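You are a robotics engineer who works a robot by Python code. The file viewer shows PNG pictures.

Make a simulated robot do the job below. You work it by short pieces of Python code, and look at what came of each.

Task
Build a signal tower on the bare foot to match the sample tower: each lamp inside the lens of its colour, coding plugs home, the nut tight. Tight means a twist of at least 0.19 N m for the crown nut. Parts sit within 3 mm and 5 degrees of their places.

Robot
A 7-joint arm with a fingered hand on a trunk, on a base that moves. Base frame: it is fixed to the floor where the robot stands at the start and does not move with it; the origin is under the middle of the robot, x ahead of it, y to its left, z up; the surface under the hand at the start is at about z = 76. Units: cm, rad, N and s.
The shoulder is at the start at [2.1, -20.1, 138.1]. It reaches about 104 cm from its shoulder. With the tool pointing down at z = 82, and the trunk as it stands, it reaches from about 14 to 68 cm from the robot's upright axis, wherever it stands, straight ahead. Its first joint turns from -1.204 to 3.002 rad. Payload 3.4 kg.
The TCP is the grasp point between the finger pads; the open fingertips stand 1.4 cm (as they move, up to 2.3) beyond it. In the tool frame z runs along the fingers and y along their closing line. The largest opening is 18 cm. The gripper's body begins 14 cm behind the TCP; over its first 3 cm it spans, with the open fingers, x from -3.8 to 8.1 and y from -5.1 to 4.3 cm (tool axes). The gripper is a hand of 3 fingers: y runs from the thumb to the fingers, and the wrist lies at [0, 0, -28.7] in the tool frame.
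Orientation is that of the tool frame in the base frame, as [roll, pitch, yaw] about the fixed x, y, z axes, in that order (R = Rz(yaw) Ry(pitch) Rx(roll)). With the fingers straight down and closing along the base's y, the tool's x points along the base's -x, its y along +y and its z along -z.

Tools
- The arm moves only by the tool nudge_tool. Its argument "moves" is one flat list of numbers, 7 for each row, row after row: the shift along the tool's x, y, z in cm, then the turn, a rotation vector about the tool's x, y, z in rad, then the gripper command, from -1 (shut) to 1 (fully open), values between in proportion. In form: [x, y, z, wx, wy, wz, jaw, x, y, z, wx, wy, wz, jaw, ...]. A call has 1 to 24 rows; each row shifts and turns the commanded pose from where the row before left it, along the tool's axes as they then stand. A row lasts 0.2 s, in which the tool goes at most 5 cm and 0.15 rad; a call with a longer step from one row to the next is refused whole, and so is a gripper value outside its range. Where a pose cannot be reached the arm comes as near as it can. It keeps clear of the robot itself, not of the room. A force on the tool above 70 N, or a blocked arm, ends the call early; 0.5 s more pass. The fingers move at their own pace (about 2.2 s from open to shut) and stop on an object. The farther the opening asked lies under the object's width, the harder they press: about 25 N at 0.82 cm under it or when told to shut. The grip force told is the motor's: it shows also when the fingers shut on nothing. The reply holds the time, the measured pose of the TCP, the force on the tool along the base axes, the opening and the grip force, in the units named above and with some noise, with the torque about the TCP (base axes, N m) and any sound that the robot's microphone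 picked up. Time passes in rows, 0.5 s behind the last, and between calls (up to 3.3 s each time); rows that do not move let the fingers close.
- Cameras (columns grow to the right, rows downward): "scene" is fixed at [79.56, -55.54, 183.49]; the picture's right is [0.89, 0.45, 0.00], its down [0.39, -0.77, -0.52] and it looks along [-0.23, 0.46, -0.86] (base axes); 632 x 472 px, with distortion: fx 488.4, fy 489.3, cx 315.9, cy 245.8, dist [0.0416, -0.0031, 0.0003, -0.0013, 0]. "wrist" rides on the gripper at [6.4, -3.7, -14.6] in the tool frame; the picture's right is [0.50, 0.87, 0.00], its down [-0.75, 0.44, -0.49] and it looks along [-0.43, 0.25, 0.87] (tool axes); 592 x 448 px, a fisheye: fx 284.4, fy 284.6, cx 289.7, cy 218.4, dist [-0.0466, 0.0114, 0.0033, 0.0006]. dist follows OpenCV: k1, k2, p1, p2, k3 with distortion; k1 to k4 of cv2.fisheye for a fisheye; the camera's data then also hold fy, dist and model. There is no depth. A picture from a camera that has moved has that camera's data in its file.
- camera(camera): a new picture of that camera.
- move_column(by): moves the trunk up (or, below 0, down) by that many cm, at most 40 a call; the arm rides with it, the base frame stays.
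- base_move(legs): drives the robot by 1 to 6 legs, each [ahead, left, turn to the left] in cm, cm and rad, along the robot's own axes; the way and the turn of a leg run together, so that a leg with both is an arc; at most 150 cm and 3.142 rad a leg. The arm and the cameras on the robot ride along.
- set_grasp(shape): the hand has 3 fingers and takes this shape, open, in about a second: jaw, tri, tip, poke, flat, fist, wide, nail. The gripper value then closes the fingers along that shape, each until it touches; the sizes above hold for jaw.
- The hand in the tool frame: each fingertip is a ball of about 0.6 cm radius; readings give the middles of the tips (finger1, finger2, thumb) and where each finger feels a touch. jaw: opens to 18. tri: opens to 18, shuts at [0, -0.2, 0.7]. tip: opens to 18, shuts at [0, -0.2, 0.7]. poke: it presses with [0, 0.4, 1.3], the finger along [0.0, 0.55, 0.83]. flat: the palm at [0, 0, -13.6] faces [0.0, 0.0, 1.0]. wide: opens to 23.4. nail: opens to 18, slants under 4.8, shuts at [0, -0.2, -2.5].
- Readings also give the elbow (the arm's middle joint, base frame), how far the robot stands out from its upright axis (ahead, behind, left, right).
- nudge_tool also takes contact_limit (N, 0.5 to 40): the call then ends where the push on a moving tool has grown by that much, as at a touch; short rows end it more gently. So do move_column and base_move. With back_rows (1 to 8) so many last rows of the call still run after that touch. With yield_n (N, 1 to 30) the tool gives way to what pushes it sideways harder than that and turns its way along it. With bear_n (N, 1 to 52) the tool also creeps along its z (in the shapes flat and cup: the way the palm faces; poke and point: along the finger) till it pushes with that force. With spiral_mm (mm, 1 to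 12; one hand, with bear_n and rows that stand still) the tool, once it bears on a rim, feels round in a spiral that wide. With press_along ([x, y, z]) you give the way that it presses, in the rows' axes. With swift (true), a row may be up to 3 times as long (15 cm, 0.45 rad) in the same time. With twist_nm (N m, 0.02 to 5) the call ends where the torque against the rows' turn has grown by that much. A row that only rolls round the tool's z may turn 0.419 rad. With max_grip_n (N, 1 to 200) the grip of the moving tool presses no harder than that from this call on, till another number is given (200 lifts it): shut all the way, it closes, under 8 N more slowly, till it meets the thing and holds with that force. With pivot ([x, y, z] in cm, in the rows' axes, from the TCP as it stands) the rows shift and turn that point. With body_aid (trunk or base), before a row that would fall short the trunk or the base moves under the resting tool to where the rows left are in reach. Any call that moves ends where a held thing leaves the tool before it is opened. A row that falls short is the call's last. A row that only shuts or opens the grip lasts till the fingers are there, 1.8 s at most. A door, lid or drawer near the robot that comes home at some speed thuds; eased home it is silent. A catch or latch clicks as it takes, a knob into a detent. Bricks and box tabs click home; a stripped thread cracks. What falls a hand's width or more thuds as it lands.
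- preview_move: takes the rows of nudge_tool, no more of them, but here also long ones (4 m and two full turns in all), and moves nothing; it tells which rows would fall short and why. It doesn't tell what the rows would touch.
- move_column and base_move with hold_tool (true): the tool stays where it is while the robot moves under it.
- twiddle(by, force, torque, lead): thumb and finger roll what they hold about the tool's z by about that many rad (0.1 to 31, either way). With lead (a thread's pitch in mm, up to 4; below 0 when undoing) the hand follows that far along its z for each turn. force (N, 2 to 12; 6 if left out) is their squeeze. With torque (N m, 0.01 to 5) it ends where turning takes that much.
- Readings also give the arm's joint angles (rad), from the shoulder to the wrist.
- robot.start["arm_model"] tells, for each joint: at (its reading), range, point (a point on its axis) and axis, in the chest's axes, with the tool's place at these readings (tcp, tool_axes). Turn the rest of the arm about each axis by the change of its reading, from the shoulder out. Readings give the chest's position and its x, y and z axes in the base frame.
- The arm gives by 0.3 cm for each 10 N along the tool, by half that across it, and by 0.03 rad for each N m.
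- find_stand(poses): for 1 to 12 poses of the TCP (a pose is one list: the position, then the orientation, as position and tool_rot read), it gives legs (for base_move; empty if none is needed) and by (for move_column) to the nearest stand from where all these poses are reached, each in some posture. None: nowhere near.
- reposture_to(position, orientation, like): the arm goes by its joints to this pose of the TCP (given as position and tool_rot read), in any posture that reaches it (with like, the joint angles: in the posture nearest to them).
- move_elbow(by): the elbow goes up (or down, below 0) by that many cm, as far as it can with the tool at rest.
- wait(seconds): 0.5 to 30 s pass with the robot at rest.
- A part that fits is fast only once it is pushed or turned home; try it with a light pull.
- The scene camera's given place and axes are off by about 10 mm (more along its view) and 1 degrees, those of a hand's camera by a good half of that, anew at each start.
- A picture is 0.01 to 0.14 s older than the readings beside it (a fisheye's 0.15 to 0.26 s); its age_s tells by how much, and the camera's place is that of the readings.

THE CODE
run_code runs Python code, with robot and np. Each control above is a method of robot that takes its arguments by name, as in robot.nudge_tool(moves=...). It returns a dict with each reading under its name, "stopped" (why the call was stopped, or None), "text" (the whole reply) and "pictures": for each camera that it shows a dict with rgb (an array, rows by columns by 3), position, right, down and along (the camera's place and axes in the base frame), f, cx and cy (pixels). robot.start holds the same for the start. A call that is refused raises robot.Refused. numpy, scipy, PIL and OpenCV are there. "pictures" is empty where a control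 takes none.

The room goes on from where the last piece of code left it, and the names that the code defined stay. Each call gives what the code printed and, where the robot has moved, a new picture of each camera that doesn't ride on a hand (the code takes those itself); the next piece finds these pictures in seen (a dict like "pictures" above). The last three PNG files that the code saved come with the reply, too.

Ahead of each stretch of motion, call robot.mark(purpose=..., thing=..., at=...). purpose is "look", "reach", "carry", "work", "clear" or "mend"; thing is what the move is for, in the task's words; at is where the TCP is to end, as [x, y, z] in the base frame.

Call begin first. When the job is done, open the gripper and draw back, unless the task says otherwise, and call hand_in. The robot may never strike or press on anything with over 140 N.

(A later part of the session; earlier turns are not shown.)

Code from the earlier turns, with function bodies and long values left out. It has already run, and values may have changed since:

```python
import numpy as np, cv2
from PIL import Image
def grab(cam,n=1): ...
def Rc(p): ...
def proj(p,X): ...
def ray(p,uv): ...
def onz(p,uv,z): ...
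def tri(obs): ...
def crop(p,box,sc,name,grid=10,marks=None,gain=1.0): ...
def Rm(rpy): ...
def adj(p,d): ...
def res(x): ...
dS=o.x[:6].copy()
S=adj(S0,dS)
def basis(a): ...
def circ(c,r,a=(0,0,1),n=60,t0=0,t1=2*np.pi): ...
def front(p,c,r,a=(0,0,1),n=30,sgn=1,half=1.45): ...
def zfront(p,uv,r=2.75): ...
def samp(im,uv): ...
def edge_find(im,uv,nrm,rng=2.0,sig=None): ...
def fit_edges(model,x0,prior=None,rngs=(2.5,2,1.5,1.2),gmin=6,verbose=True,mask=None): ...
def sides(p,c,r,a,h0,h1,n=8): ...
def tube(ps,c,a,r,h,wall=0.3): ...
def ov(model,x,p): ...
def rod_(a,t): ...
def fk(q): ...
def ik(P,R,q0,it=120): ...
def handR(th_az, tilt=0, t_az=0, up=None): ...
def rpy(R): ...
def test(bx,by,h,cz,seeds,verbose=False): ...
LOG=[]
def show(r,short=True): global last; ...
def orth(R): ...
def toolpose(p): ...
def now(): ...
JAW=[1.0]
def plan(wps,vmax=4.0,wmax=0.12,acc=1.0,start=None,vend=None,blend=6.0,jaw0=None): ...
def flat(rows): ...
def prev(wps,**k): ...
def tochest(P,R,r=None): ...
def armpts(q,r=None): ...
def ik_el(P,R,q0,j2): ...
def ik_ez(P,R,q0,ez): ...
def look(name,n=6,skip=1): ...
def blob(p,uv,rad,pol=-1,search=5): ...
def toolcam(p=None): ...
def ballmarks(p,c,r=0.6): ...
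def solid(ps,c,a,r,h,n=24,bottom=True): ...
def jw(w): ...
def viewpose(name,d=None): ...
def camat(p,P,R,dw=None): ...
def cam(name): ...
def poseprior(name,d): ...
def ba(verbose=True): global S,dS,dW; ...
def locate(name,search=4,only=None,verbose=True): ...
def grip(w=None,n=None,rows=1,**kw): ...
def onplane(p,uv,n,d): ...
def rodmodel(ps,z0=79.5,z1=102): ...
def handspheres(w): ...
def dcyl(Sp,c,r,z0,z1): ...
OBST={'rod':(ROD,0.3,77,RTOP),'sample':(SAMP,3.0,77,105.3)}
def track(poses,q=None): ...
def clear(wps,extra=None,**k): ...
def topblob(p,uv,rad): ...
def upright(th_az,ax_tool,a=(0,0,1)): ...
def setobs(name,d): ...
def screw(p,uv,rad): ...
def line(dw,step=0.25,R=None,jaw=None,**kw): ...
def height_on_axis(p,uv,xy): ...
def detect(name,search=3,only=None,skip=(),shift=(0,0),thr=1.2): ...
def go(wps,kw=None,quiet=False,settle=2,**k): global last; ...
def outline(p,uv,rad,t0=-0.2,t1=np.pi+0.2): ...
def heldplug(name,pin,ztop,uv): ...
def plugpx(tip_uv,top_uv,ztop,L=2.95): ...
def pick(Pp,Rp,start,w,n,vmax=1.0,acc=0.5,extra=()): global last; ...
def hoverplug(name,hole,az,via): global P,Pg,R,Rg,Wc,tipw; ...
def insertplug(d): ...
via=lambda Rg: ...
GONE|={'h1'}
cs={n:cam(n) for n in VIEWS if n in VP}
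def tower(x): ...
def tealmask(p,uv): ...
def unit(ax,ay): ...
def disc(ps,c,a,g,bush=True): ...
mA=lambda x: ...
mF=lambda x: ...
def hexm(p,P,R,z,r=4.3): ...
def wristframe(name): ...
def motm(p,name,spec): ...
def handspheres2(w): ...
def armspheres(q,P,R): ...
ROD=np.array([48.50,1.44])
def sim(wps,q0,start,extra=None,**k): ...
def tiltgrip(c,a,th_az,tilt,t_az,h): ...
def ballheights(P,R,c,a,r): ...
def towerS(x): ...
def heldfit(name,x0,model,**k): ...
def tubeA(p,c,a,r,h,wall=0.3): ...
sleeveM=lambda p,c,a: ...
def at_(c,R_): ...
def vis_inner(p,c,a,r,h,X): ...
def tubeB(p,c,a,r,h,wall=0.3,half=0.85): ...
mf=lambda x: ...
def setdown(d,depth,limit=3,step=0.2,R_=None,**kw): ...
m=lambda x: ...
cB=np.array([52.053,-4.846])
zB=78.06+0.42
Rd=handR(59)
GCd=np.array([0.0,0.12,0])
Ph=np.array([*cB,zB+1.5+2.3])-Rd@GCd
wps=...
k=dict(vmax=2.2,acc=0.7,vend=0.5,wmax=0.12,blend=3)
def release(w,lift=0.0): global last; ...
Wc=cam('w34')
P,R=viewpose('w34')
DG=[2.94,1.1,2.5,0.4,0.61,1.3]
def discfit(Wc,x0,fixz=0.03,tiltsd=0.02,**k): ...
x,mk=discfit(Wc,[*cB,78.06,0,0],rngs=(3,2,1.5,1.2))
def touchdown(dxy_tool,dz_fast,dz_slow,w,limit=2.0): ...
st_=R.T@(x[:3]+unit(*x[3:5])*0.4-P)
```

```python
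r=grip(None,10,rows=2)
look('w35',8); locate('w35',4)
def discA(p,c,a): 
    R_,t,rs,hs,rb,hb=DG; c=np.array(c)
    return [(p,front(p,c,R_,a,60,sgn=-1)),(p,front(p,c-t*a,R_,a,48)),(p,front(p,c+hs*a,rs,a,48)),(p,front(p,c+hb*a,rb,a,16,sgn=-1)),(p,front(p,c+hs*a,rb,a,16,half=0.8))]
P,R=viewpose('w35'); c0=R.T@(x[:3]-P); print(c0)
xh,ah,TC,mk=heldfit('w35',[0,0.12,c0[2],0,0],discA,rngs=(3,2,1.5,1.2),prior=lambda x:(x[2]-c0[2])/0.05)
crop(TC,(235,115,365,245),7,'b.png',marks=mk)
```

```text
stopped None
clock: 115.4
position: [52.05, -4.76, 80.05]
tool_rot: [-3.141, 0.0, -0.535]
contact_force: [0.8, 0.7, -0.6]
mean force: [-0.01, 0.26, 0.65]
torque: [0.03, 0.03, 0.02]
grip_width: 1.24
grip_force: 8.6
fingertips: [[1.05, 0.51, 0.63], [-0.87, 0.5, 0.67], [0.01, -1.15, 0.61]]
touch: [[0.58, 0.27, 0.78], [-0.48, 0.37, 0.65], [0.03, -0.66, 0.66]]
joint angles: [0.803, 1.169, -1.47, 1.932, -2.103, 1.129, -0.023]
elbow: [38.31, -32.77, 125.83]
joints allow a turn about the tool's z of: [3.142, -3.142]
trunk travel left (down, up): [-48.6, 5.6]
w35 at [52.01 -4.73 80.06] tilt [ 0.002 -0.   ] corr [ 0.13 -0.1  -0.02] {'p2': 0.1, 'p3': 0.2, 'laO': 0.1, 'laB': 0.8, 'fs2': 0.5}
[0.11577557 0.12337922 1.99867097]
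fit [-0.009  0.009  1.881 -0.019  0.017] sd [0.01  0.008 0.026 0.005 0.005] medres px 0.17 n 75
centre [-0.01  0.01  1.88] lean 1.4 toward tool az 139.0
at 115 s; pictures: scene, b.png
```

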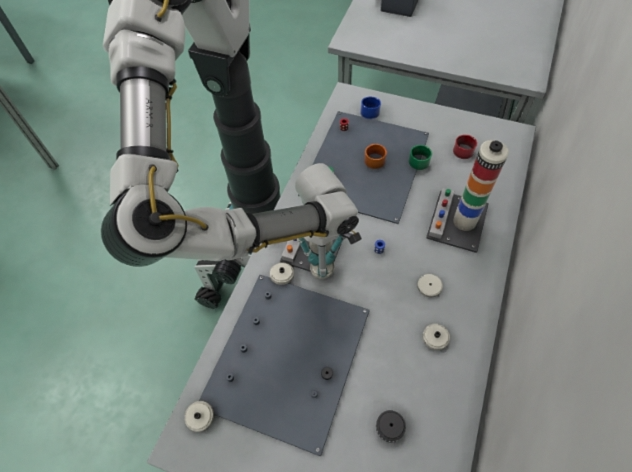

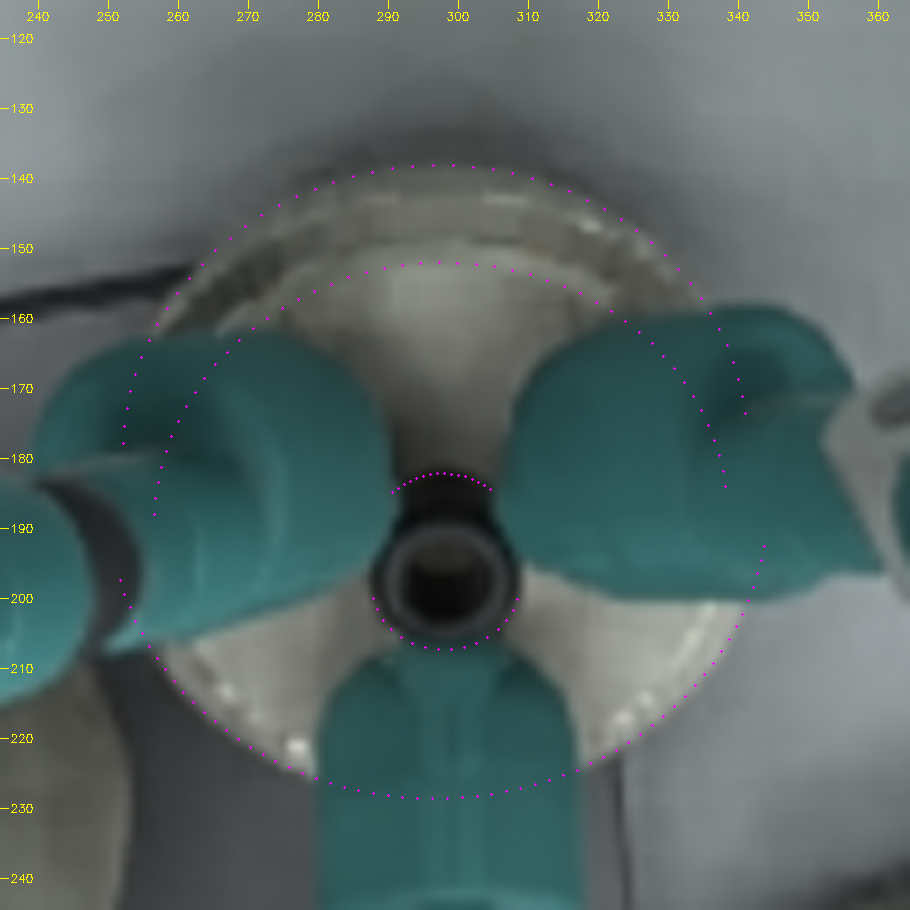

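```python
HC=np.array([0.0,0.03,3.3]); Rt=handR(59)
RT=np.array([48.49,1.48])
Ptop=at_([*RT,105.6],Rt)
wps=[(P+[0.3,-0.3,8],),([52.2,-4.9,110],),(Ptop+[0,0,1.0],Rt),(Ptop,Rt)]
k=dict(vmax=3.5,acc=0.8,vend=0.5,blend=3)
sim(wps,last['joint angles'],(P,R),**k)
robot.mark(purpose='carry',thing='first lamp disc',at=[float(RT[0]),float(RT[1]),91.5])
r=go(wps,start=(P,R),quiet=True,**k)
look('w36',8); locate('w36',4)
xh,ah,TC,mk=heldfit('w36',xh,discA,rngs=(3,2,1.5,1.2),prior=lambda x:(x[2]-1.92)/0.05)
Wc=cam('w36');P,R=viewpose('w36')
def rodfit(Wc,z0,z1,x0=None):
    m=lambda x:[(Wc,q) for q in sides(Wc,[x[0],x[1],0],0.28,(0,0,1),z0,z1,40)]
    x0=RT if x0 is None else x0
    x=fit_edges(m,x0,rngs=(3,2,1.5,1.2),prior=lambda x:(x-x0)/0.05,gmin=3,mask=tealmask); return x,ov(m,x,Wc)
xr_,mr=rodfit(Wc,83,98)
print('bore bottom',P+R@(xh[:3]-1.35*ah),'axis',R@ah)
crop(Wc,(220,40,380,240),5,'a.png',marks=mk+mr+[proj(Wc,circ([*ROD,81.5],2.94))])
Sx=adj(grab('scene',8),dS)
crop(Sx,(285,130,355,200),12,'b.png',grid=5,marks=[proj(S,[[*RT,104.45]]),proj(S,front(S,P+R@(xh[:3]-1.1*ah),2.94,R@ah))],gain=1.1)
```

```text
16 rows {'hand-rod': (2.5, 0), 'hand-stack': (2.4, 0), 'hand-table': (3.3, 0), 'arm-rod': (3.7, 0)} q [ 1.22  1.21 -1.19  2.36 -1.62  1.69  0.23] margin [1.7 1.2 1.1 0.2 0.8 0.3 2.8] elbow [ 41. -33. 134.] err 0.0
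18 rows -> [48.56, 1.51, 108.74] F [-0.6, -0.3, -0.7] w 1.08 elbow [41.88, -32.68, 133.14] [1.208, 1.187, -1.175, 2.368, -1.63, 1.709, 0.267]
w36 at [ 48.49   1.42 108.8 ] tilt [-0.002  0.   ] corr [-0.04 -0.   -0.02] {'p1': 0.1, 'p2': 0.2, 'nut': 0.2, 'laB': 0.2, 'm1b': 0.6, 'm2b': 0.1, 'fs1': 0.4, 'fs2': 0.2, 'fs3': 0.3}
fit [ 0.015  0.017  1.895 -0.022  0.04 ] sd [0.01  0.009 0.042 0.007 0.007] medres px 0.15 n 57
centre [0.01 0.02 1.9 ] lean 2.6 toward tool az 119.0
fit [48.912  1.442] sd [0.168 0.009] medres px 0.15 n 63
bore bottom [ 48.5508544   1.4288032 105.5522225] axis [-0.0418912  -0.02188515  0.99888254]
at 119 s; pictures: scene, a.png, b.png
```

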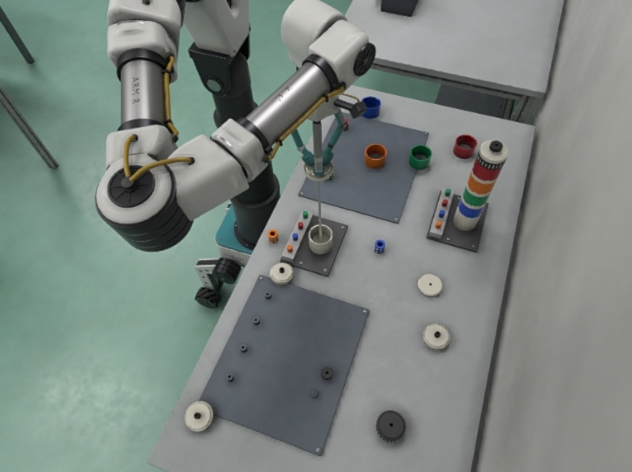

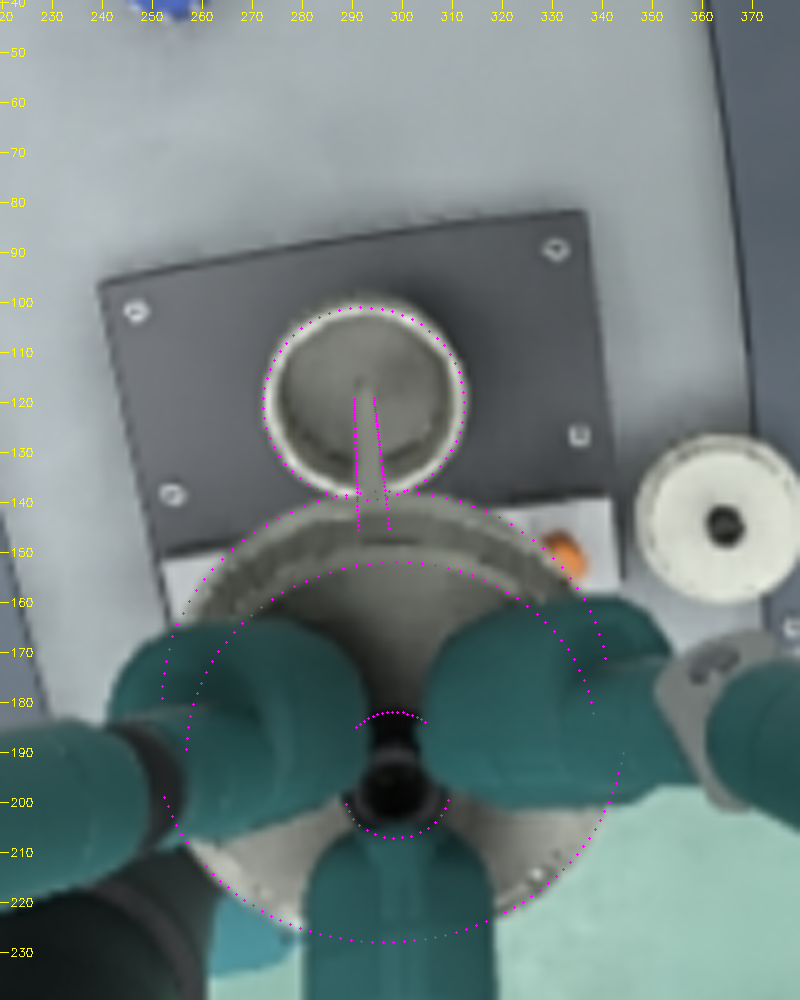

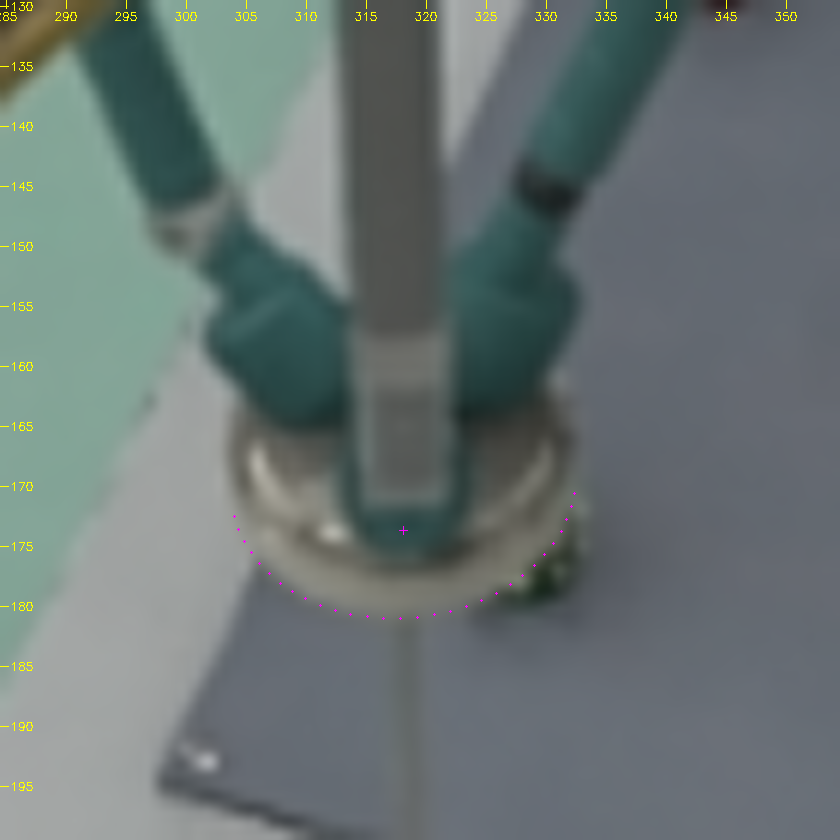

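```python
def thread(d,depth,slow0,slow1,limit=2.5,R_=None):
    "straight down with a sideways correction in the first rows; short rows between slow0 and slow1"
    R_=R if R_ is None else R_; j=JAW[0]; rows=[];z=0;i=0
    while z<depth-1e-6 and len(rows)<24:
        dz=0.2 if slow0<=z+0.3 and z<slow1 else 0.45; f=0.5 if i<2 else 0
        rows.append([*(R_.T@np.array([d[0]*f,d[1]*f,-dz])),0,0,0,j]); z+=dz;i+=1
    r=robot.nudge_tool(moves=flat(rows),contact_limit=limit); show(r); return r
r=thread([0.04,0.03],4.3,0.5,1.7)
look('w37',6); locate('w37',4)
xh,ah,TC,mk=heldfit('w37',xh,discA,rngs=(3,2,1.5,1.2),prior=lambda x:(x[2]-1.92)/0.05)
crop(TC,(235,115,365,265),6,'a.png',marks=mk)
```

```text
clock: 122.6
position: [48.64, 1.51, 104.3]
tool_rot: [-3.14, -0.001, -0.545]
contact_force: [-1.0, -1.7, 0.7]
torque: [0.0, -0.03, 0.01]
grip_width: 1.13
grip_force: 9.9
fingertips: [[0.85, 0.45, 0.57], [-0.84, 0.45, 0.65], [0.0, -1.02, 0.78]]
touch: [[0.59, 0.43, 0.68], [-0.63, 0.28, 0.72], [-0.06, -0.59, 0.57]]
joint angles: [1.121, 1.189, -1.223, 2.358, -1.745, 1.637, 0.25]
elbow: [41.13, -33.02, 131.82]
joints allow a turn about the tool's z of: [2.793, -3.142]
trunk travel left (down, up): [-48.6, 5.6]
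w37 at [ 48.55   1.5  104.47] tilt [ 0. -0.] corr [ 0.06 -0.18  0.07] {'p1': 0.2, 'p2': 0.1, 'p3': 0.1, 'p4': 0.1, 'nut': 0.1, 'laB': 0.2, 'm1a': 0.5, 'm1b': 0.6, 'm2b': 0.3, 'fs1': 0.6, 'fs2': 0.4, 'fs3': 0.1}
fit [ 0.042  0.016  1.75  -0.041  0.017] sd [0.019 0.011 0.086 0.008 0.008] medres px 0.18 n 52
centre [0.04 0.02 1.75] lean 2.5 toward tool az 157.0
at 123 s; pictures: scene, a.png
```

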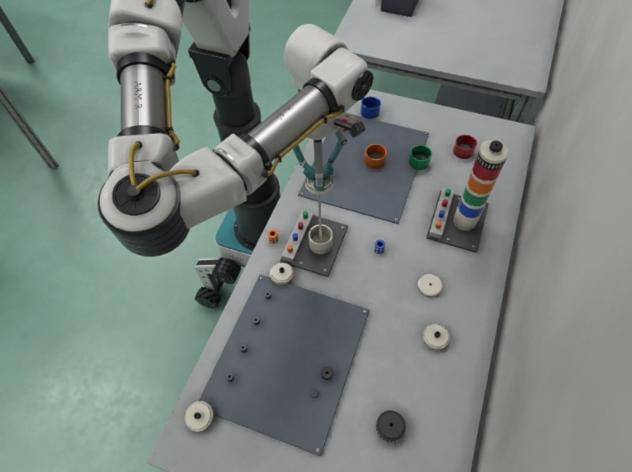

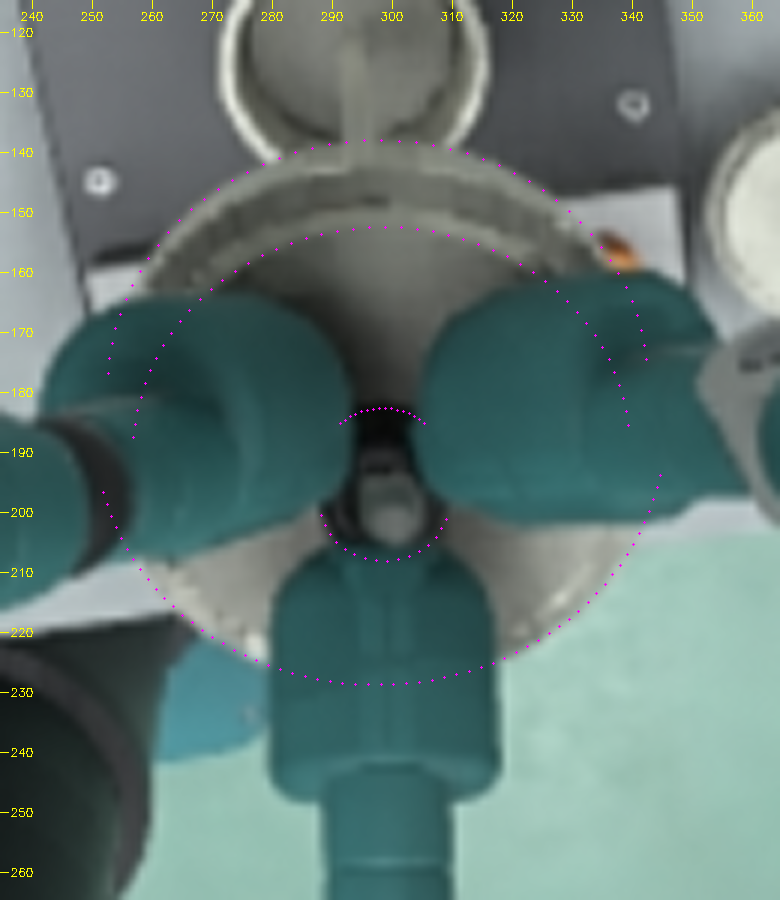

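```python
Wc=cam('w37');P,R=viewpose('w37')
print('rod top',height_on_axis(Wc,(299.8,200.2),RT), onz(Wc,(299.8,200.2),104.4))
ZMIN=104.45+0.18-13.6+0.45
r=go([([P[0]-0.04,P[1]-0.05,P[2]-1.5],),([P[0]-0.04,P[1]-0.05,ZMIN],)],start=(P,R),vmax=1.3,acc=0.5,vend=0.3,settle=1)
look('w38',6); locate('w38',4)
Wc=cam('w38');P,R=viewpose('w38')
m=lambda x:[(Wc,circ([x[0],x[1],81.5],2.94,n=60)),(Wc,circ([x[0],x[1],81.5],2.69,n=60))]
crop(Wc,(200,90,400,330),4,'a.png',marks=ov(m,ROD,Wc))
```

```text
rod top (104.16, array([-1.2,  0.1])) [[ 48.61137003   1.41776058 104.4       ]]
14 rows; stopped None
clock: 125.6
position: [48.66, 1.49, 91.41]
tool_rot: [-3.14, -0.001, -0.545]
contact_force: [-0.3, -0.5, -0.1]
torque: [-0.04, 0.05, -0.01]
grip_width: 1.14
grip_force: 10.0
fingertips: [[0.85, 0.45, 0.57], [-0.81, 0.61, 0.62], [0.0, -1.02, 0.78]]
touch: [[0.57, 0.27, 0.77], [-0.5, 0.35, 0.55], [0.06, -0.59, 0.69]]
joint angles: [0.932, 1.148, -1.393, 2.236, -2.033, 1.414, 0.216]
elbow: [40.38, -32.02, 127.56]
joints allow a turn about the tool's z of: [2.793, -3.316]
trunk travel left (down, up): [-48.6, 5.6]
w38 at [48.49  1.48 91.49] tilt [-0.001 -0.001] corr [0.02 0.04 0.24] {'p1': 0.1, 'p2': 0.1, 'p3': 0.0, 'p4': 0.2, 'laO': 0.4, 'laB': 0.4, 'm2a': 0.9, 'm2b': 0.4, 'fs1': 0.2, 'fs2': 0.3, 'fs3': 0.2}
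at 126 s; pictures: scene, a.png
```

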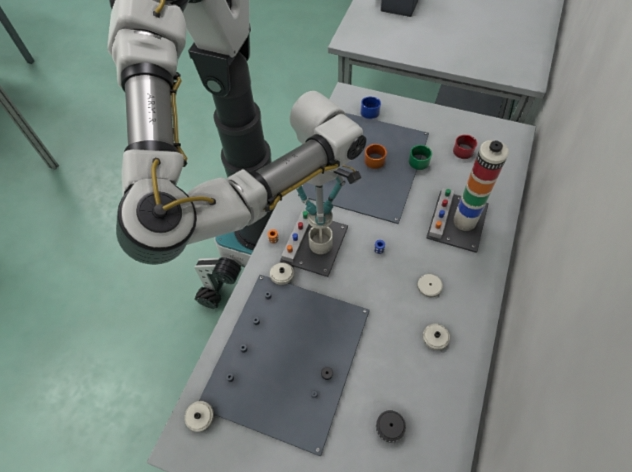

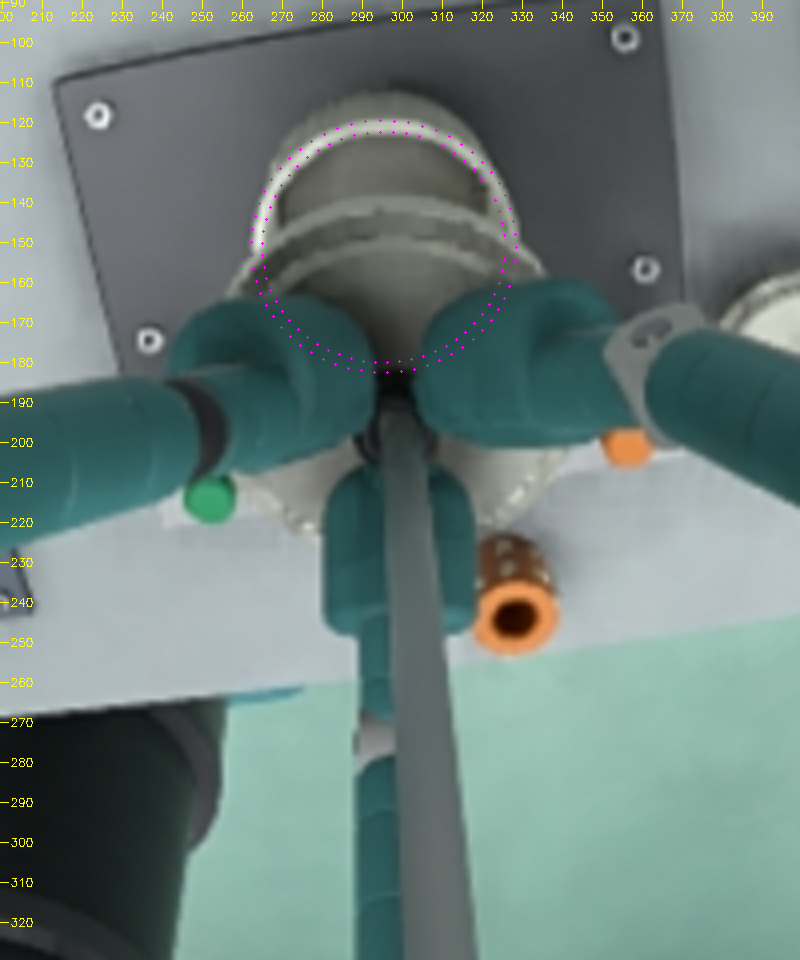

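```python
robot.mark(purpose='clear',thing='first lamp disc',at=[float(v) for v in P])
r=robot.nudge_tool(moves=flat([[0,0,0,0,0,0,jw(3.8)]]*2)); JAW[0]=jw(3.8); show(r)
look('w39',8); locate('w39',4)
Wc=cam('w39');P,R=viewpose('w39')
x,mk=discfit(Wc,[*ROD,82.63,0,0],fixz=0.3,tiltsd=0.05,rngs=(3,2,1.5,1.2))
crop(Wc,(235,100,365,230),7,'a.png',marks=mk)
Sx=adj(grab('scene',8),dS)
crop(Sx,(295,210,345,260),16,'b.png',grid=5,marks=[proj(S,front(S,[*ROD,z],2.94)) for z in(76.75,81.5)]+[proj(S,circ([*ROD,82.63],2.94))],gain=1.1)
```

```text
clock: 127.2
position: [48.67, 1.48, 91.41]
tool_rot: [-3.14, -0.002, -0.545]
contact_force: [0.5, 0.3, -0.3]
mean force: [0.1, 0.12, -0.28]
torque: [0.01, -0.01, -0.02]
grip_width: 3.69
grip_force: 0.0
fingertips: [[2.19, 1.32, 0.75], [-2.17, 1.31, 0.71], [0.01, -2.53, 0.8]]
joint angles: [0.932, 1.15, -1.393, 2.236, -2.033, 1.412, 0.216]
elbow: [40.54, -32.15, 127.32]
joints allow a turn about the tool's z of: [2.793, -3.316]
trunk travel left (down, up): [-48.6, 5.6]
w39 at [48.54  1.47 91.28] tilt [-0.001 -0.002] corr [0.06 0.03 0.03] {'p2': 0.1, 'p3': 0.1, 'p4': 0.2, 'laO': 0.5, 'laB': 0.5, 'm1a': 0.6, 'm2a': 1.0, 'm2b': 0.4, 'fs2': 0.5}
fit [48.411  1.428 82.341  0.029  0.006] sd [0.016 0.008 0.057 0.009 0.011] medres px 0.23 n 98
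at 127 s; pictures: scene, a.png, b.png
```

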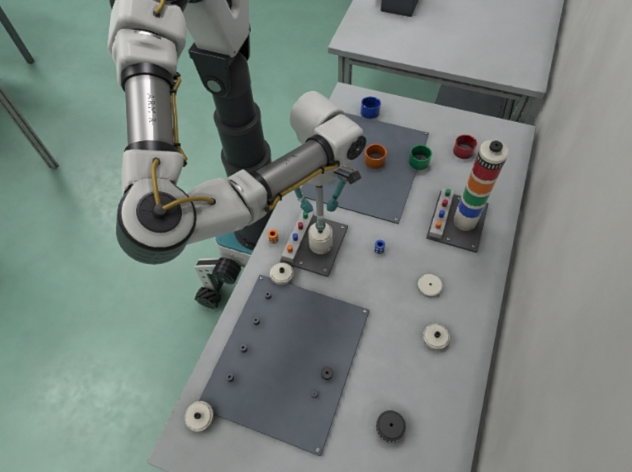

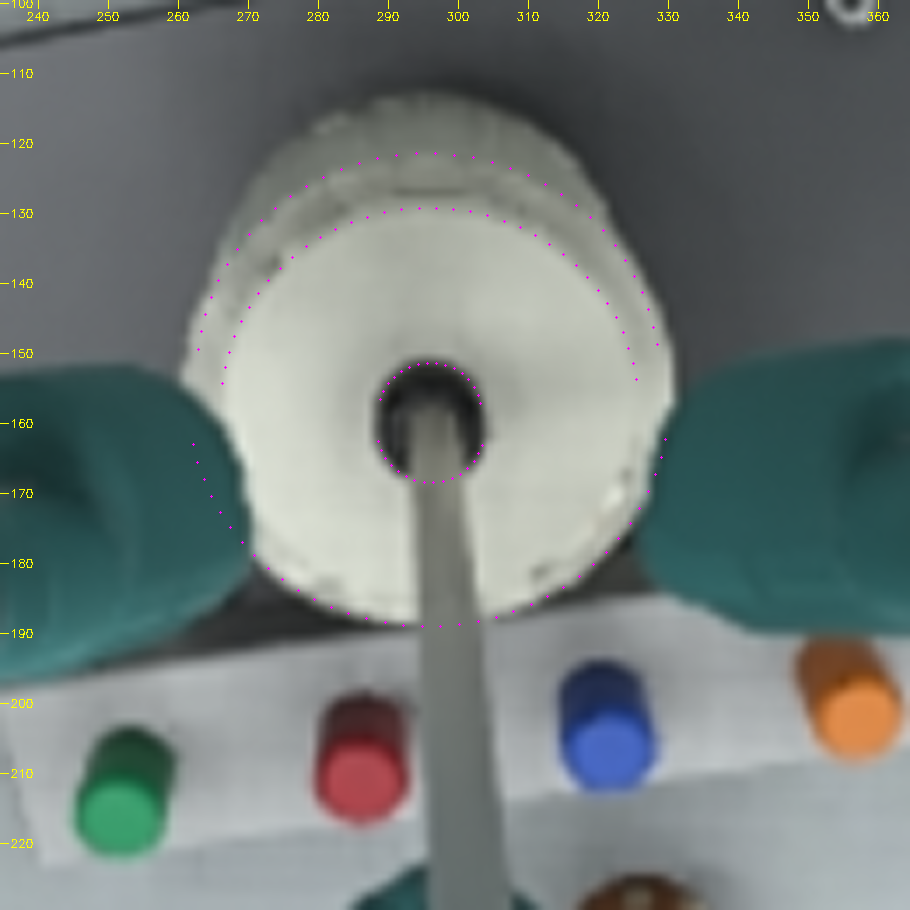

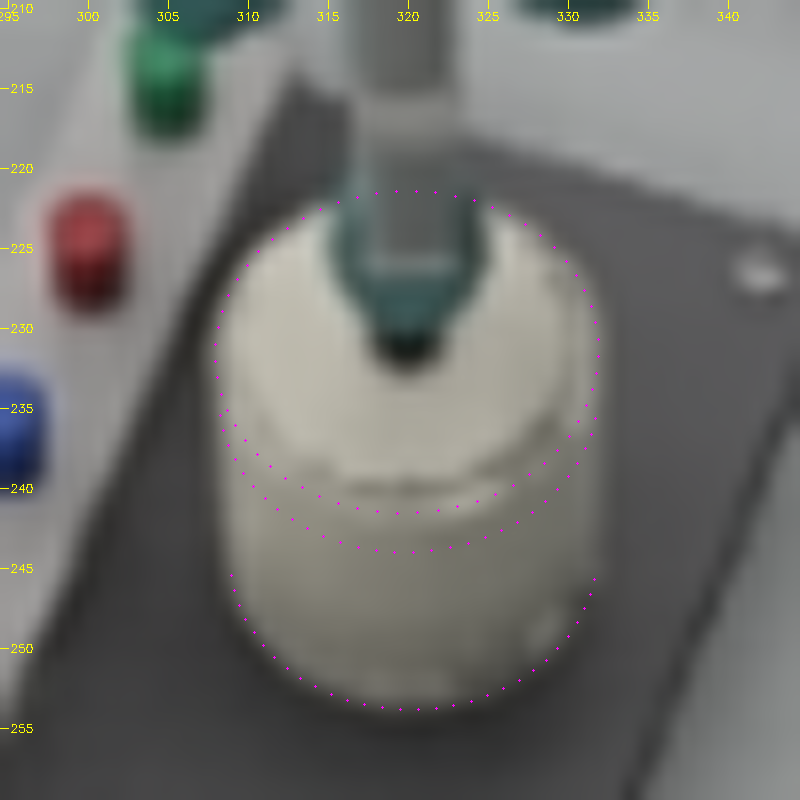

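```python
OBST['stack']=(ROD,2.95,77,83.0)
for n in ('w34','w26','w28','w31','w36'): cs[n]=cam(n)
def lampM(ps,c,a,r,h,ri):
    out=[]; c=np.array(c)
    for p in ps: out+=[(p,front(p,c,r,a,24)),(p,front(p,c+h*a,r,a,24,sgn=-1)),(p,circ(c+h*a,ri,a,24))]+[(p,q) for q in sides(p,c,r,a,0.1*h,0.9*h,6)]
    return out
m=lambda x:lampM([cs['w34'],cs['w26'],cs['w28'],cs['w6'],cs['w2'],cs['w10']],x[:3],unit(0,0),*x[3:])
xl=fit_edges(m,[62.3,7.05,76.0,1.1,2.65,0.62],rngs=(2.5,2,1.5,1.2),mask=tealmask)
a_=crop(cs['w34'],(100,25,165,80),10,None,marks=ov(m,xl,cs['w34']));b_=crop(cs['w26'],(35,65,90,120),10,None,marks=ov(m,xl,cs['w26']))
Image.fromarray(np.hstack([a_,b_])).save('a.png')
m=lambda x:lampM([cs['w6'],cs['w15'],cs['w22'],cs['w26'],cs['w2'],cs['w34']],x[:3],unit(0,0),*x[3:])
xlo=fit_edges(m,[36.47,-2.1,76.0,1.1,2.65,0.62],rngs=(2.5,2,1.5,1.2),mask=tealmask)
crop(cs['w15'],(295,48,355,105),12,'b.png',marks=ov(m,xlo,cs['w15']))
up=np.array([0,0,1.]); cl=np.array([xl[0],xl[1],76.0])
Pg,Rg=tiltgrip(cl,up,108,20,0,1.7); print(Pg,ballheights(Pg,Rg,cl,up,1.12))
Ph=Pg-Rg[:,2]*3.3
wps=[(P+[0.8,1.3,1.0],R),([54,9.5,91],handR(66,3,0)),([63.5,9,87],Rg),(Ph,Rg,jw(3.9))]
k=dict(vmax=2.6,acc=0.7,vend=0.5,wmax=0.13,blend=4)
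sim(wps,last['joint angles'],(P,R),**k); prev(wps,**k)
```

```text
fit [62.394  7.11  75.811  1.296  2.696  0.671] sd [0.006 0.007 0.015 0.006 0.019 0.008] medres px 0.29 n 449
fit [36.53  -2.11  75.875  1.293  2.698  0.698] sd [0.003 0.003 0.013 0.003 0.017 0.004] medres px 0.2 n 434
[62.63328144  7.1098269  78.35778483] [(1.77, 1.11), (1.72, 2.09), (1.68, 1.88)]
16 rows {'hand-rod': (0.7, 0), 'hand-sample': (5.8, 11), 'hand-table': (3.0, 15)} q [ 1.    0.65 -1.44  1.19 -1.69  1.47 -1.22] margin [1.9 1.1 1.1 0.3 0.8 0.5 1.8] elbow [ 51. -17. 121.] err 0.0
16 rows: every row is in reach
fingertips at the last pose, as now bent (base frame): [[66.0, 6.6, 80.0], [62.0, 5.2, 81.5], [62.9, 9.5, 81.0]]
at 127 s; pictures: scene, a.png, b.png
```

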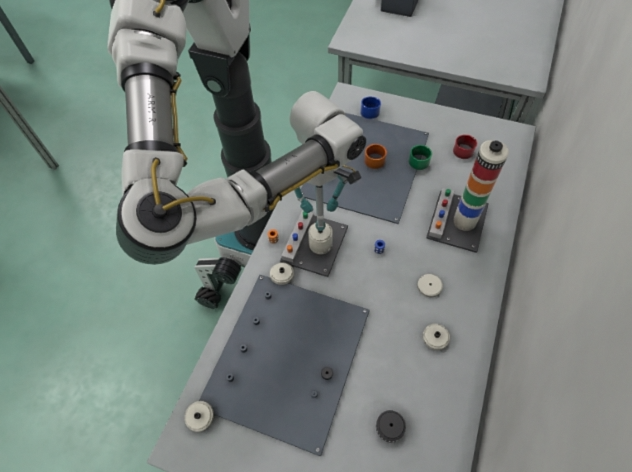

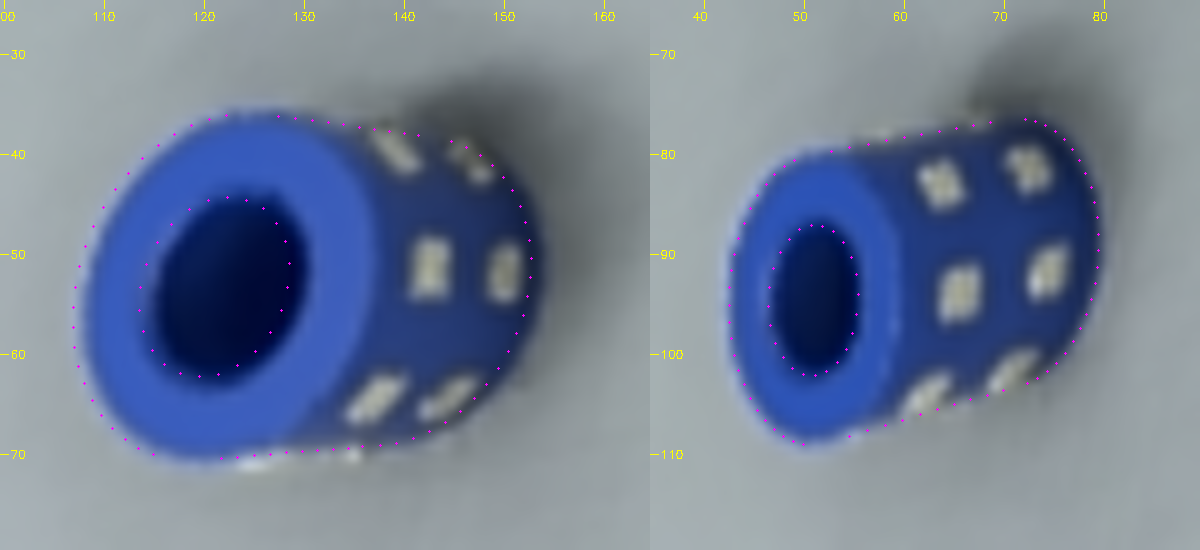

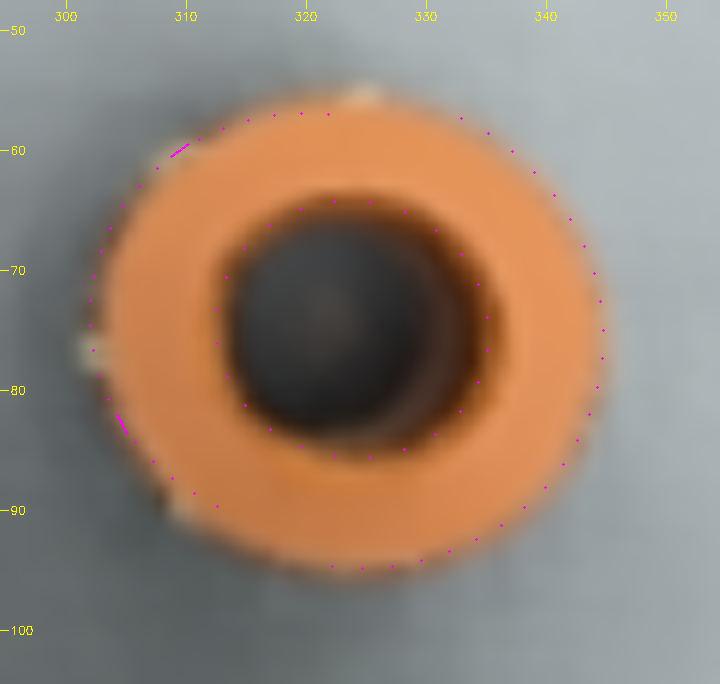

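```python
BZ=0.86; TAB=75.87
def tiltgrip(c,a,th_az,tilt,t_az,h):
    a=np.array(a,float);a/=np.linalg.norm(a); cr=np.cross([0,0,1],a); n=np.linalg.norm(cr)
    Ra=np.eye(3) if n<1e-9 else rod_(cr/n,np.arctan2(n,a[2]))
    R=Ra@handR(th_az,tilt,t_az); return np.array(c)+a*h-BZ*R[:,2]-R@np.array([0,0.1,0]),R
def ballheights(P,R,c,a,r):
    from scipy.optimize import brentq
    out=[]
    for az in (30,150,270):
        e=R@np.array([np.cos(np.radians(az)),np.sin(np.radians(az)),0]); o=P+BZ*R[:,2]-c
        t=brentq(lambda t:np.linalg.norm(np.cross(o+t*e,a))-(r+0.55),0.01,8); out.append((round(t,2),round(float((o+t*e)@a),2)))
    return out
cl=np.array([xl[0],xl[1],TAB])
Pg,Rg=tiltgrip(cl,up,108,20,0,1.8); print(Pg,ballheights(Pg,Rg,cl,up,1.3))
Ph=Pg-Rg[:,2]*3.3
wps=[(P+[0.8,1.3,1.0],R),([54,9.5,91],handR(66,3,0)),([63.5,9,87],Rg),(Ph,Rg,jw(4.2))]
robot.mark(purpose='reach',thing='blue lamp',at=[float(v) for v in Pg])
r=go(wps,start=(P,R),quiet=True,**k)
look('w40',8); locate('w40',4)
Wc=cam('w40');P,R=viewpose('w40')
def lampfit(Wc,c0):
    m=lambda x:lampM([Wc],[x[0],x[1],c0[2]],up,1.3,2.7,0.69)
    x=fit_edges(m,c0[:2],rngs=(4,3,2,1.5,1.2),mask=tealmask); return np.array([x[0],x[1],c0[2]]),ov(m,x,Wc)
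cl,mk=lampfit(Wc,cl)
crop(Wc,(0,0,592,448),2,'a.png',grid=50,marks=mk)
```

```text
[62.65896656  7.20493255 78.48870466] [(2.01, 1.14), (1.95, 2.26), (1.76, 2.0)]
18 rows -> [63.76, 7.18, 81.59] F [-0.3, 0.7, 0.6] w 4.18 elbow [50.88, -17.35, 120.64] [0.997, 0.649, -1.422, 1.218, -1.712, 1.492, -1.196]
w40 at [63.68  7.22 81.65] tilt [0.343 0.004] corr [0.08 0.02 0.07] {'cap': 0.2, 'laB': 0.3, 'm2b': 1.2, 'fs1': 0.1}
fit [62.347  7.033] sd [0.006 0.007] medres px 0.19 n 76
at 131 s; pictures: scene, a.png
```

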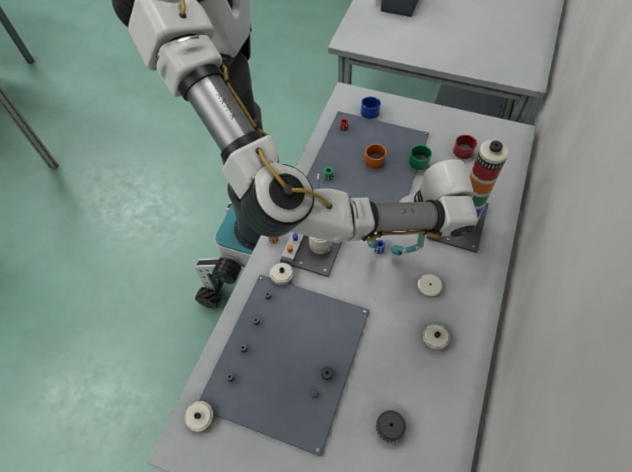

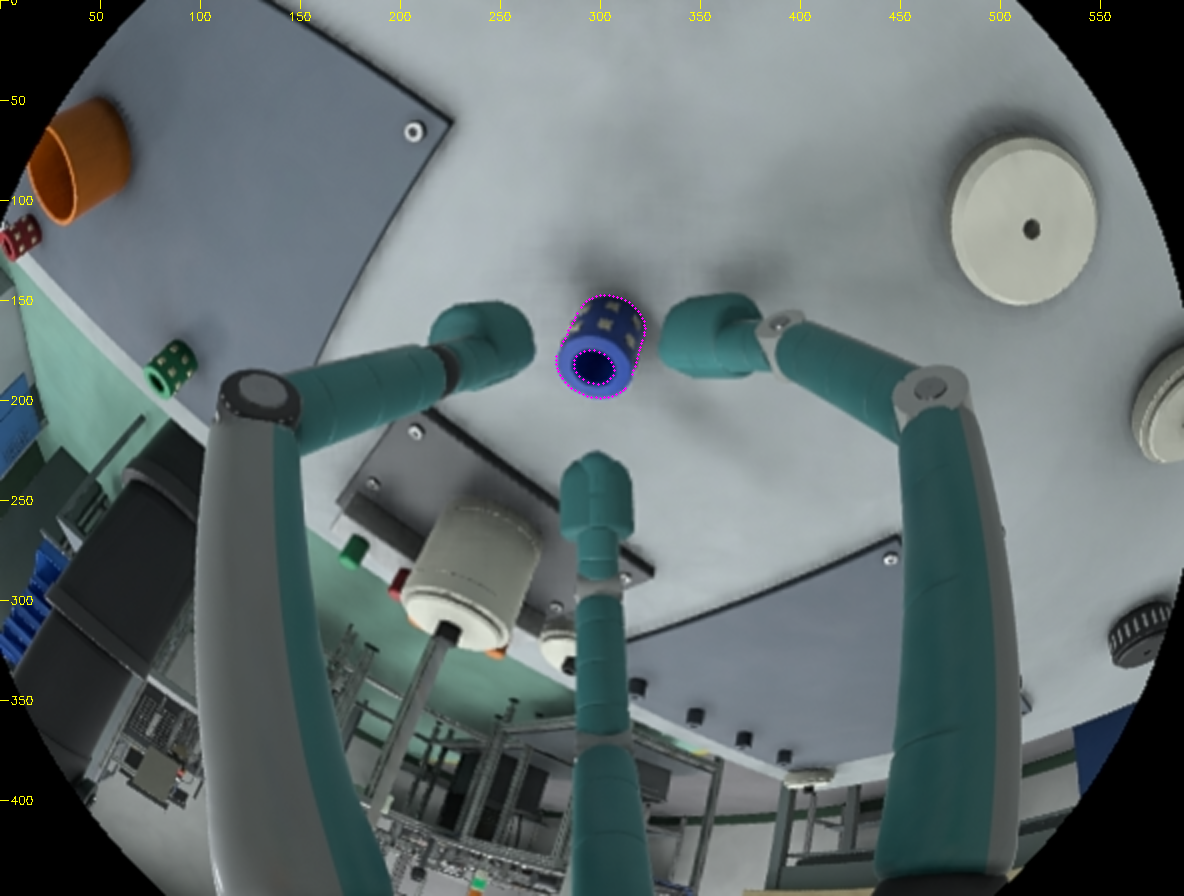

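```python
GONE|={'laB'}
Pg,Rg=tiltgrip(cl,up,108,20,0,1.72)
r=pick(Pg,Rg,(P,R),3.8,7)
look('w41',8); locate('w41',4);P,R=viewpose('w41')
def lampA(p,c,a): 
    c=np.array(c); return [(p,front(p,c,1.3,a,24)),(p,circ(c+2.7*a,1.3,a,40)),(p,circ(c+2.7*a,0.69,a,24))]
def toolx(c,a):
    at=R.T@a; return [*(R.T@(np.array(c)-P)),at[0]/-at[2],at[1]/-at[2]]
x0=toolx(cl,up); print(np.round(x0,3))
xh,ah,TC,mk=heldfit('w41',x0,lampA,rngs=(3,2,1.5,1.2),prior=lambda x:(x[2]-x0[2])/0.05)
crop(TC,(245,135,355,245),8,'b.png',marks=mk)
```

```text
None
clock: 133.8
position: [62.86, 7.19, 78.46]
tool_rot: [-3.032, 0.333, 0.326]
contact_force: [0.3, -0.1, -0.1]
mean force: [0.24, 0.04, -0.04]
torque: [-0.02, 0.01, 0.02]
grip_width: 2.35
grip_force: 7.1
fingertips: [[1.53, 1.02, 0.63], [-1.54, 0.91, 0.65], [-0.03, -1.64, 0.7]]
touch: [[1.19, 0.74, 0.85], [-1.23, 0.68, 0.65], [0.02, -1.19, 0.62]]
joint angles: [0.953, 0.632, -1.433, 1.182, -1.728, 1.44, -1.204]
elbow: [50.27, -17.13, 119.23]
joints allow a turn about the tool's z of: [4.189, -1.745]
trunk travel left (down, up): [-48.6, 5.6]
w41 at [62.73  7.21 78.38] tilt [0.345 0.001] corr [ 0.15 -0.01 -0.03] {'cap': 0.2, 'm2b': 0.9}
[ 0.433  0.322  2.486 -0.351 -0.11 ]
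fit [ 0.439  0.252  2.486 -0.321 -0.068] sd [0.017 0.016 0.039 0.006 0.008] medres px 0.24 n 61
centre [0.44 0.25 2.49] lean 18.2 toward tool az -168.0
at 134 s; pictures: scene, b.png
```

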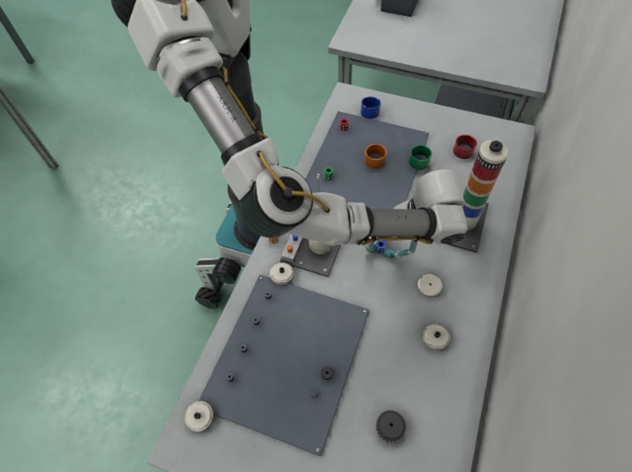

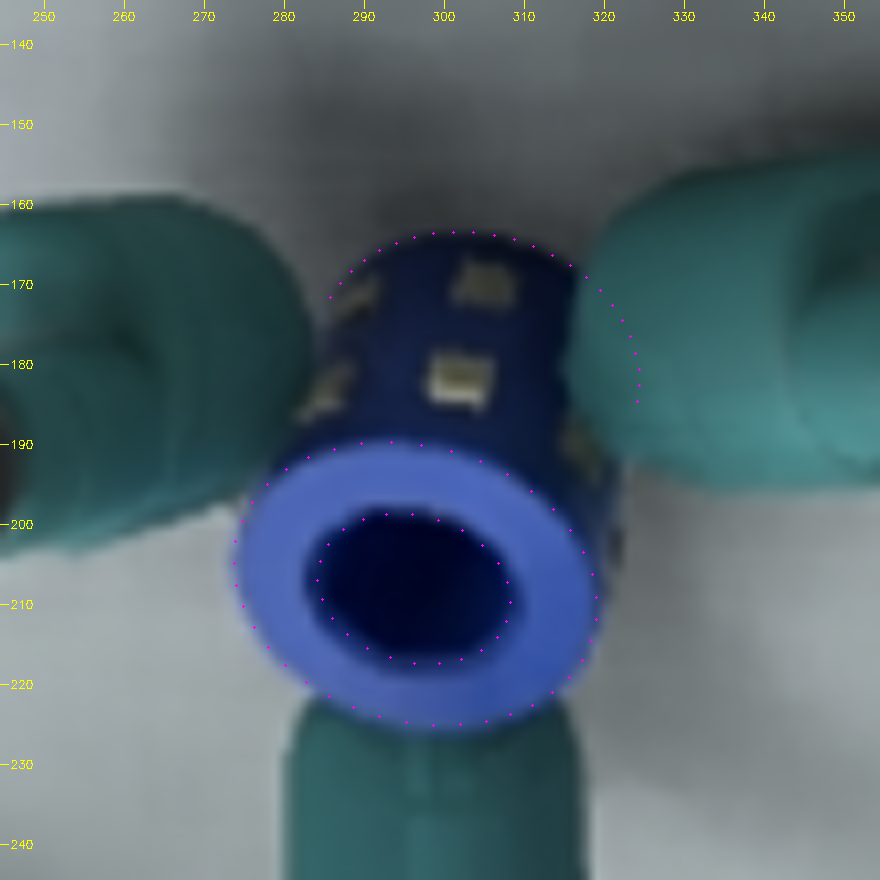

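```python
def lampA(p,c,a): 
    c=np.array(c); return [(p,front(p,c,1.33,a,24)),(p,circ(c+2.7*a,1.33,a,40)),(p,circ(c+2.7*a,0.76,a,24))]
xh,ah,TC,mk=heldfit('w41',xh,lampA,rngs=(2,1.5,1.2),prior=lambda x:(x[2]-x0[2])/0.05)
HC=xh[:3].copy();HA=ah.copy(); RT=np.array([48.50,1.45])
Rt=upright(108,HA); print(-Rt[:,2])
Ptop=at_([*RT,105.5],Rt)
wps=[(P+[0,0,6],R),([56.5,4,109.5],Rt),(Ptop+[0,0,1.0],Rt),(Ptop,Rt)]
k=dict(vmax=3.8,acc=0.9,vend=0.5,blend=4)
sim(wps,last['joint angles'],(P,R),jaw0=jw(2.5),**k)
robot.mark(purpose='carry',thing='blue lamp',at=[float(v) for v in at_([*RT,83.03],Rt)])
r=go(wps,start=(P,R),quiet=True,**k)
look('w42',8); locate('w42',4)
xh,ah,TC,mk=heldfit('w42',xh,lampA,rngs=(3,2,1.5,1.2),prior=lambda x:(x[2]-x0[2])/0.05)
Wc=cam('w42');P,R=viewpose('w42'); print('bottom',P+R@xh[:3],'axis',R@ah)
crop(Wc,(230,60,380,240),5,'a.png',marks=mk+[proj(Wc,[[*RT,z] for z in(84,90,96,100,104.35)])])
```

```text
fit [ 0.42   0.281  2.509 -0.331 -0.074] sd [0.02  0.017 0.051 0.007 0.007] medres px 0.23 n 61
centre [0.42 0.28 2.51] lean 18.7 toward tool az -167.0
[0.31996823 0.02986941 0.94695731]
16 rows {'hand-rod': (2.1, 15), 'hand-table': (0.9, 0)} q [ 1.22  1.1  -1.27  2.07 -1.44  1.8  -0.75] margin [1.7 1.  1.1 0.4 1.1 0.2 1.8] elbow [ 45. -30. 132.] err 0.0
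18 rows -> [48.82, 1.41, 107.94] F [0.3, 0.4, -0.7] w 2.34 elbow [44.83, -30.26, 132.26] [1.248, 1.089, -1.302, 2.087, -1.433, 1.791, -0.733]
w42 at [ 48.84   1.41 107.99] tilt [0.316 0.028] corr [ 0.06 -0.05  0.1 ] {'nut': 0.4, 'laO': 0.1, 'm1b': 0.9, 'm2a': 1.3, 'fs1': 1.2, 'fs2': 0.1, 'fs3': 0.2}
fit [ 0.342 -0.034  2.664 -0.308  0.038] sd [0.031 0.059 0.083 0.008 0.017] medres px 0.22 n 40
centre [ 0.34 -0.03  2.66] lean 17.3 toward tool az 173.0
bottom [ 48.29463825   1.47450488 105.36538706] axis [ 0.04690159 -0.09737708  0.99414147]
at 138 s; pictures: scene, a.png
```

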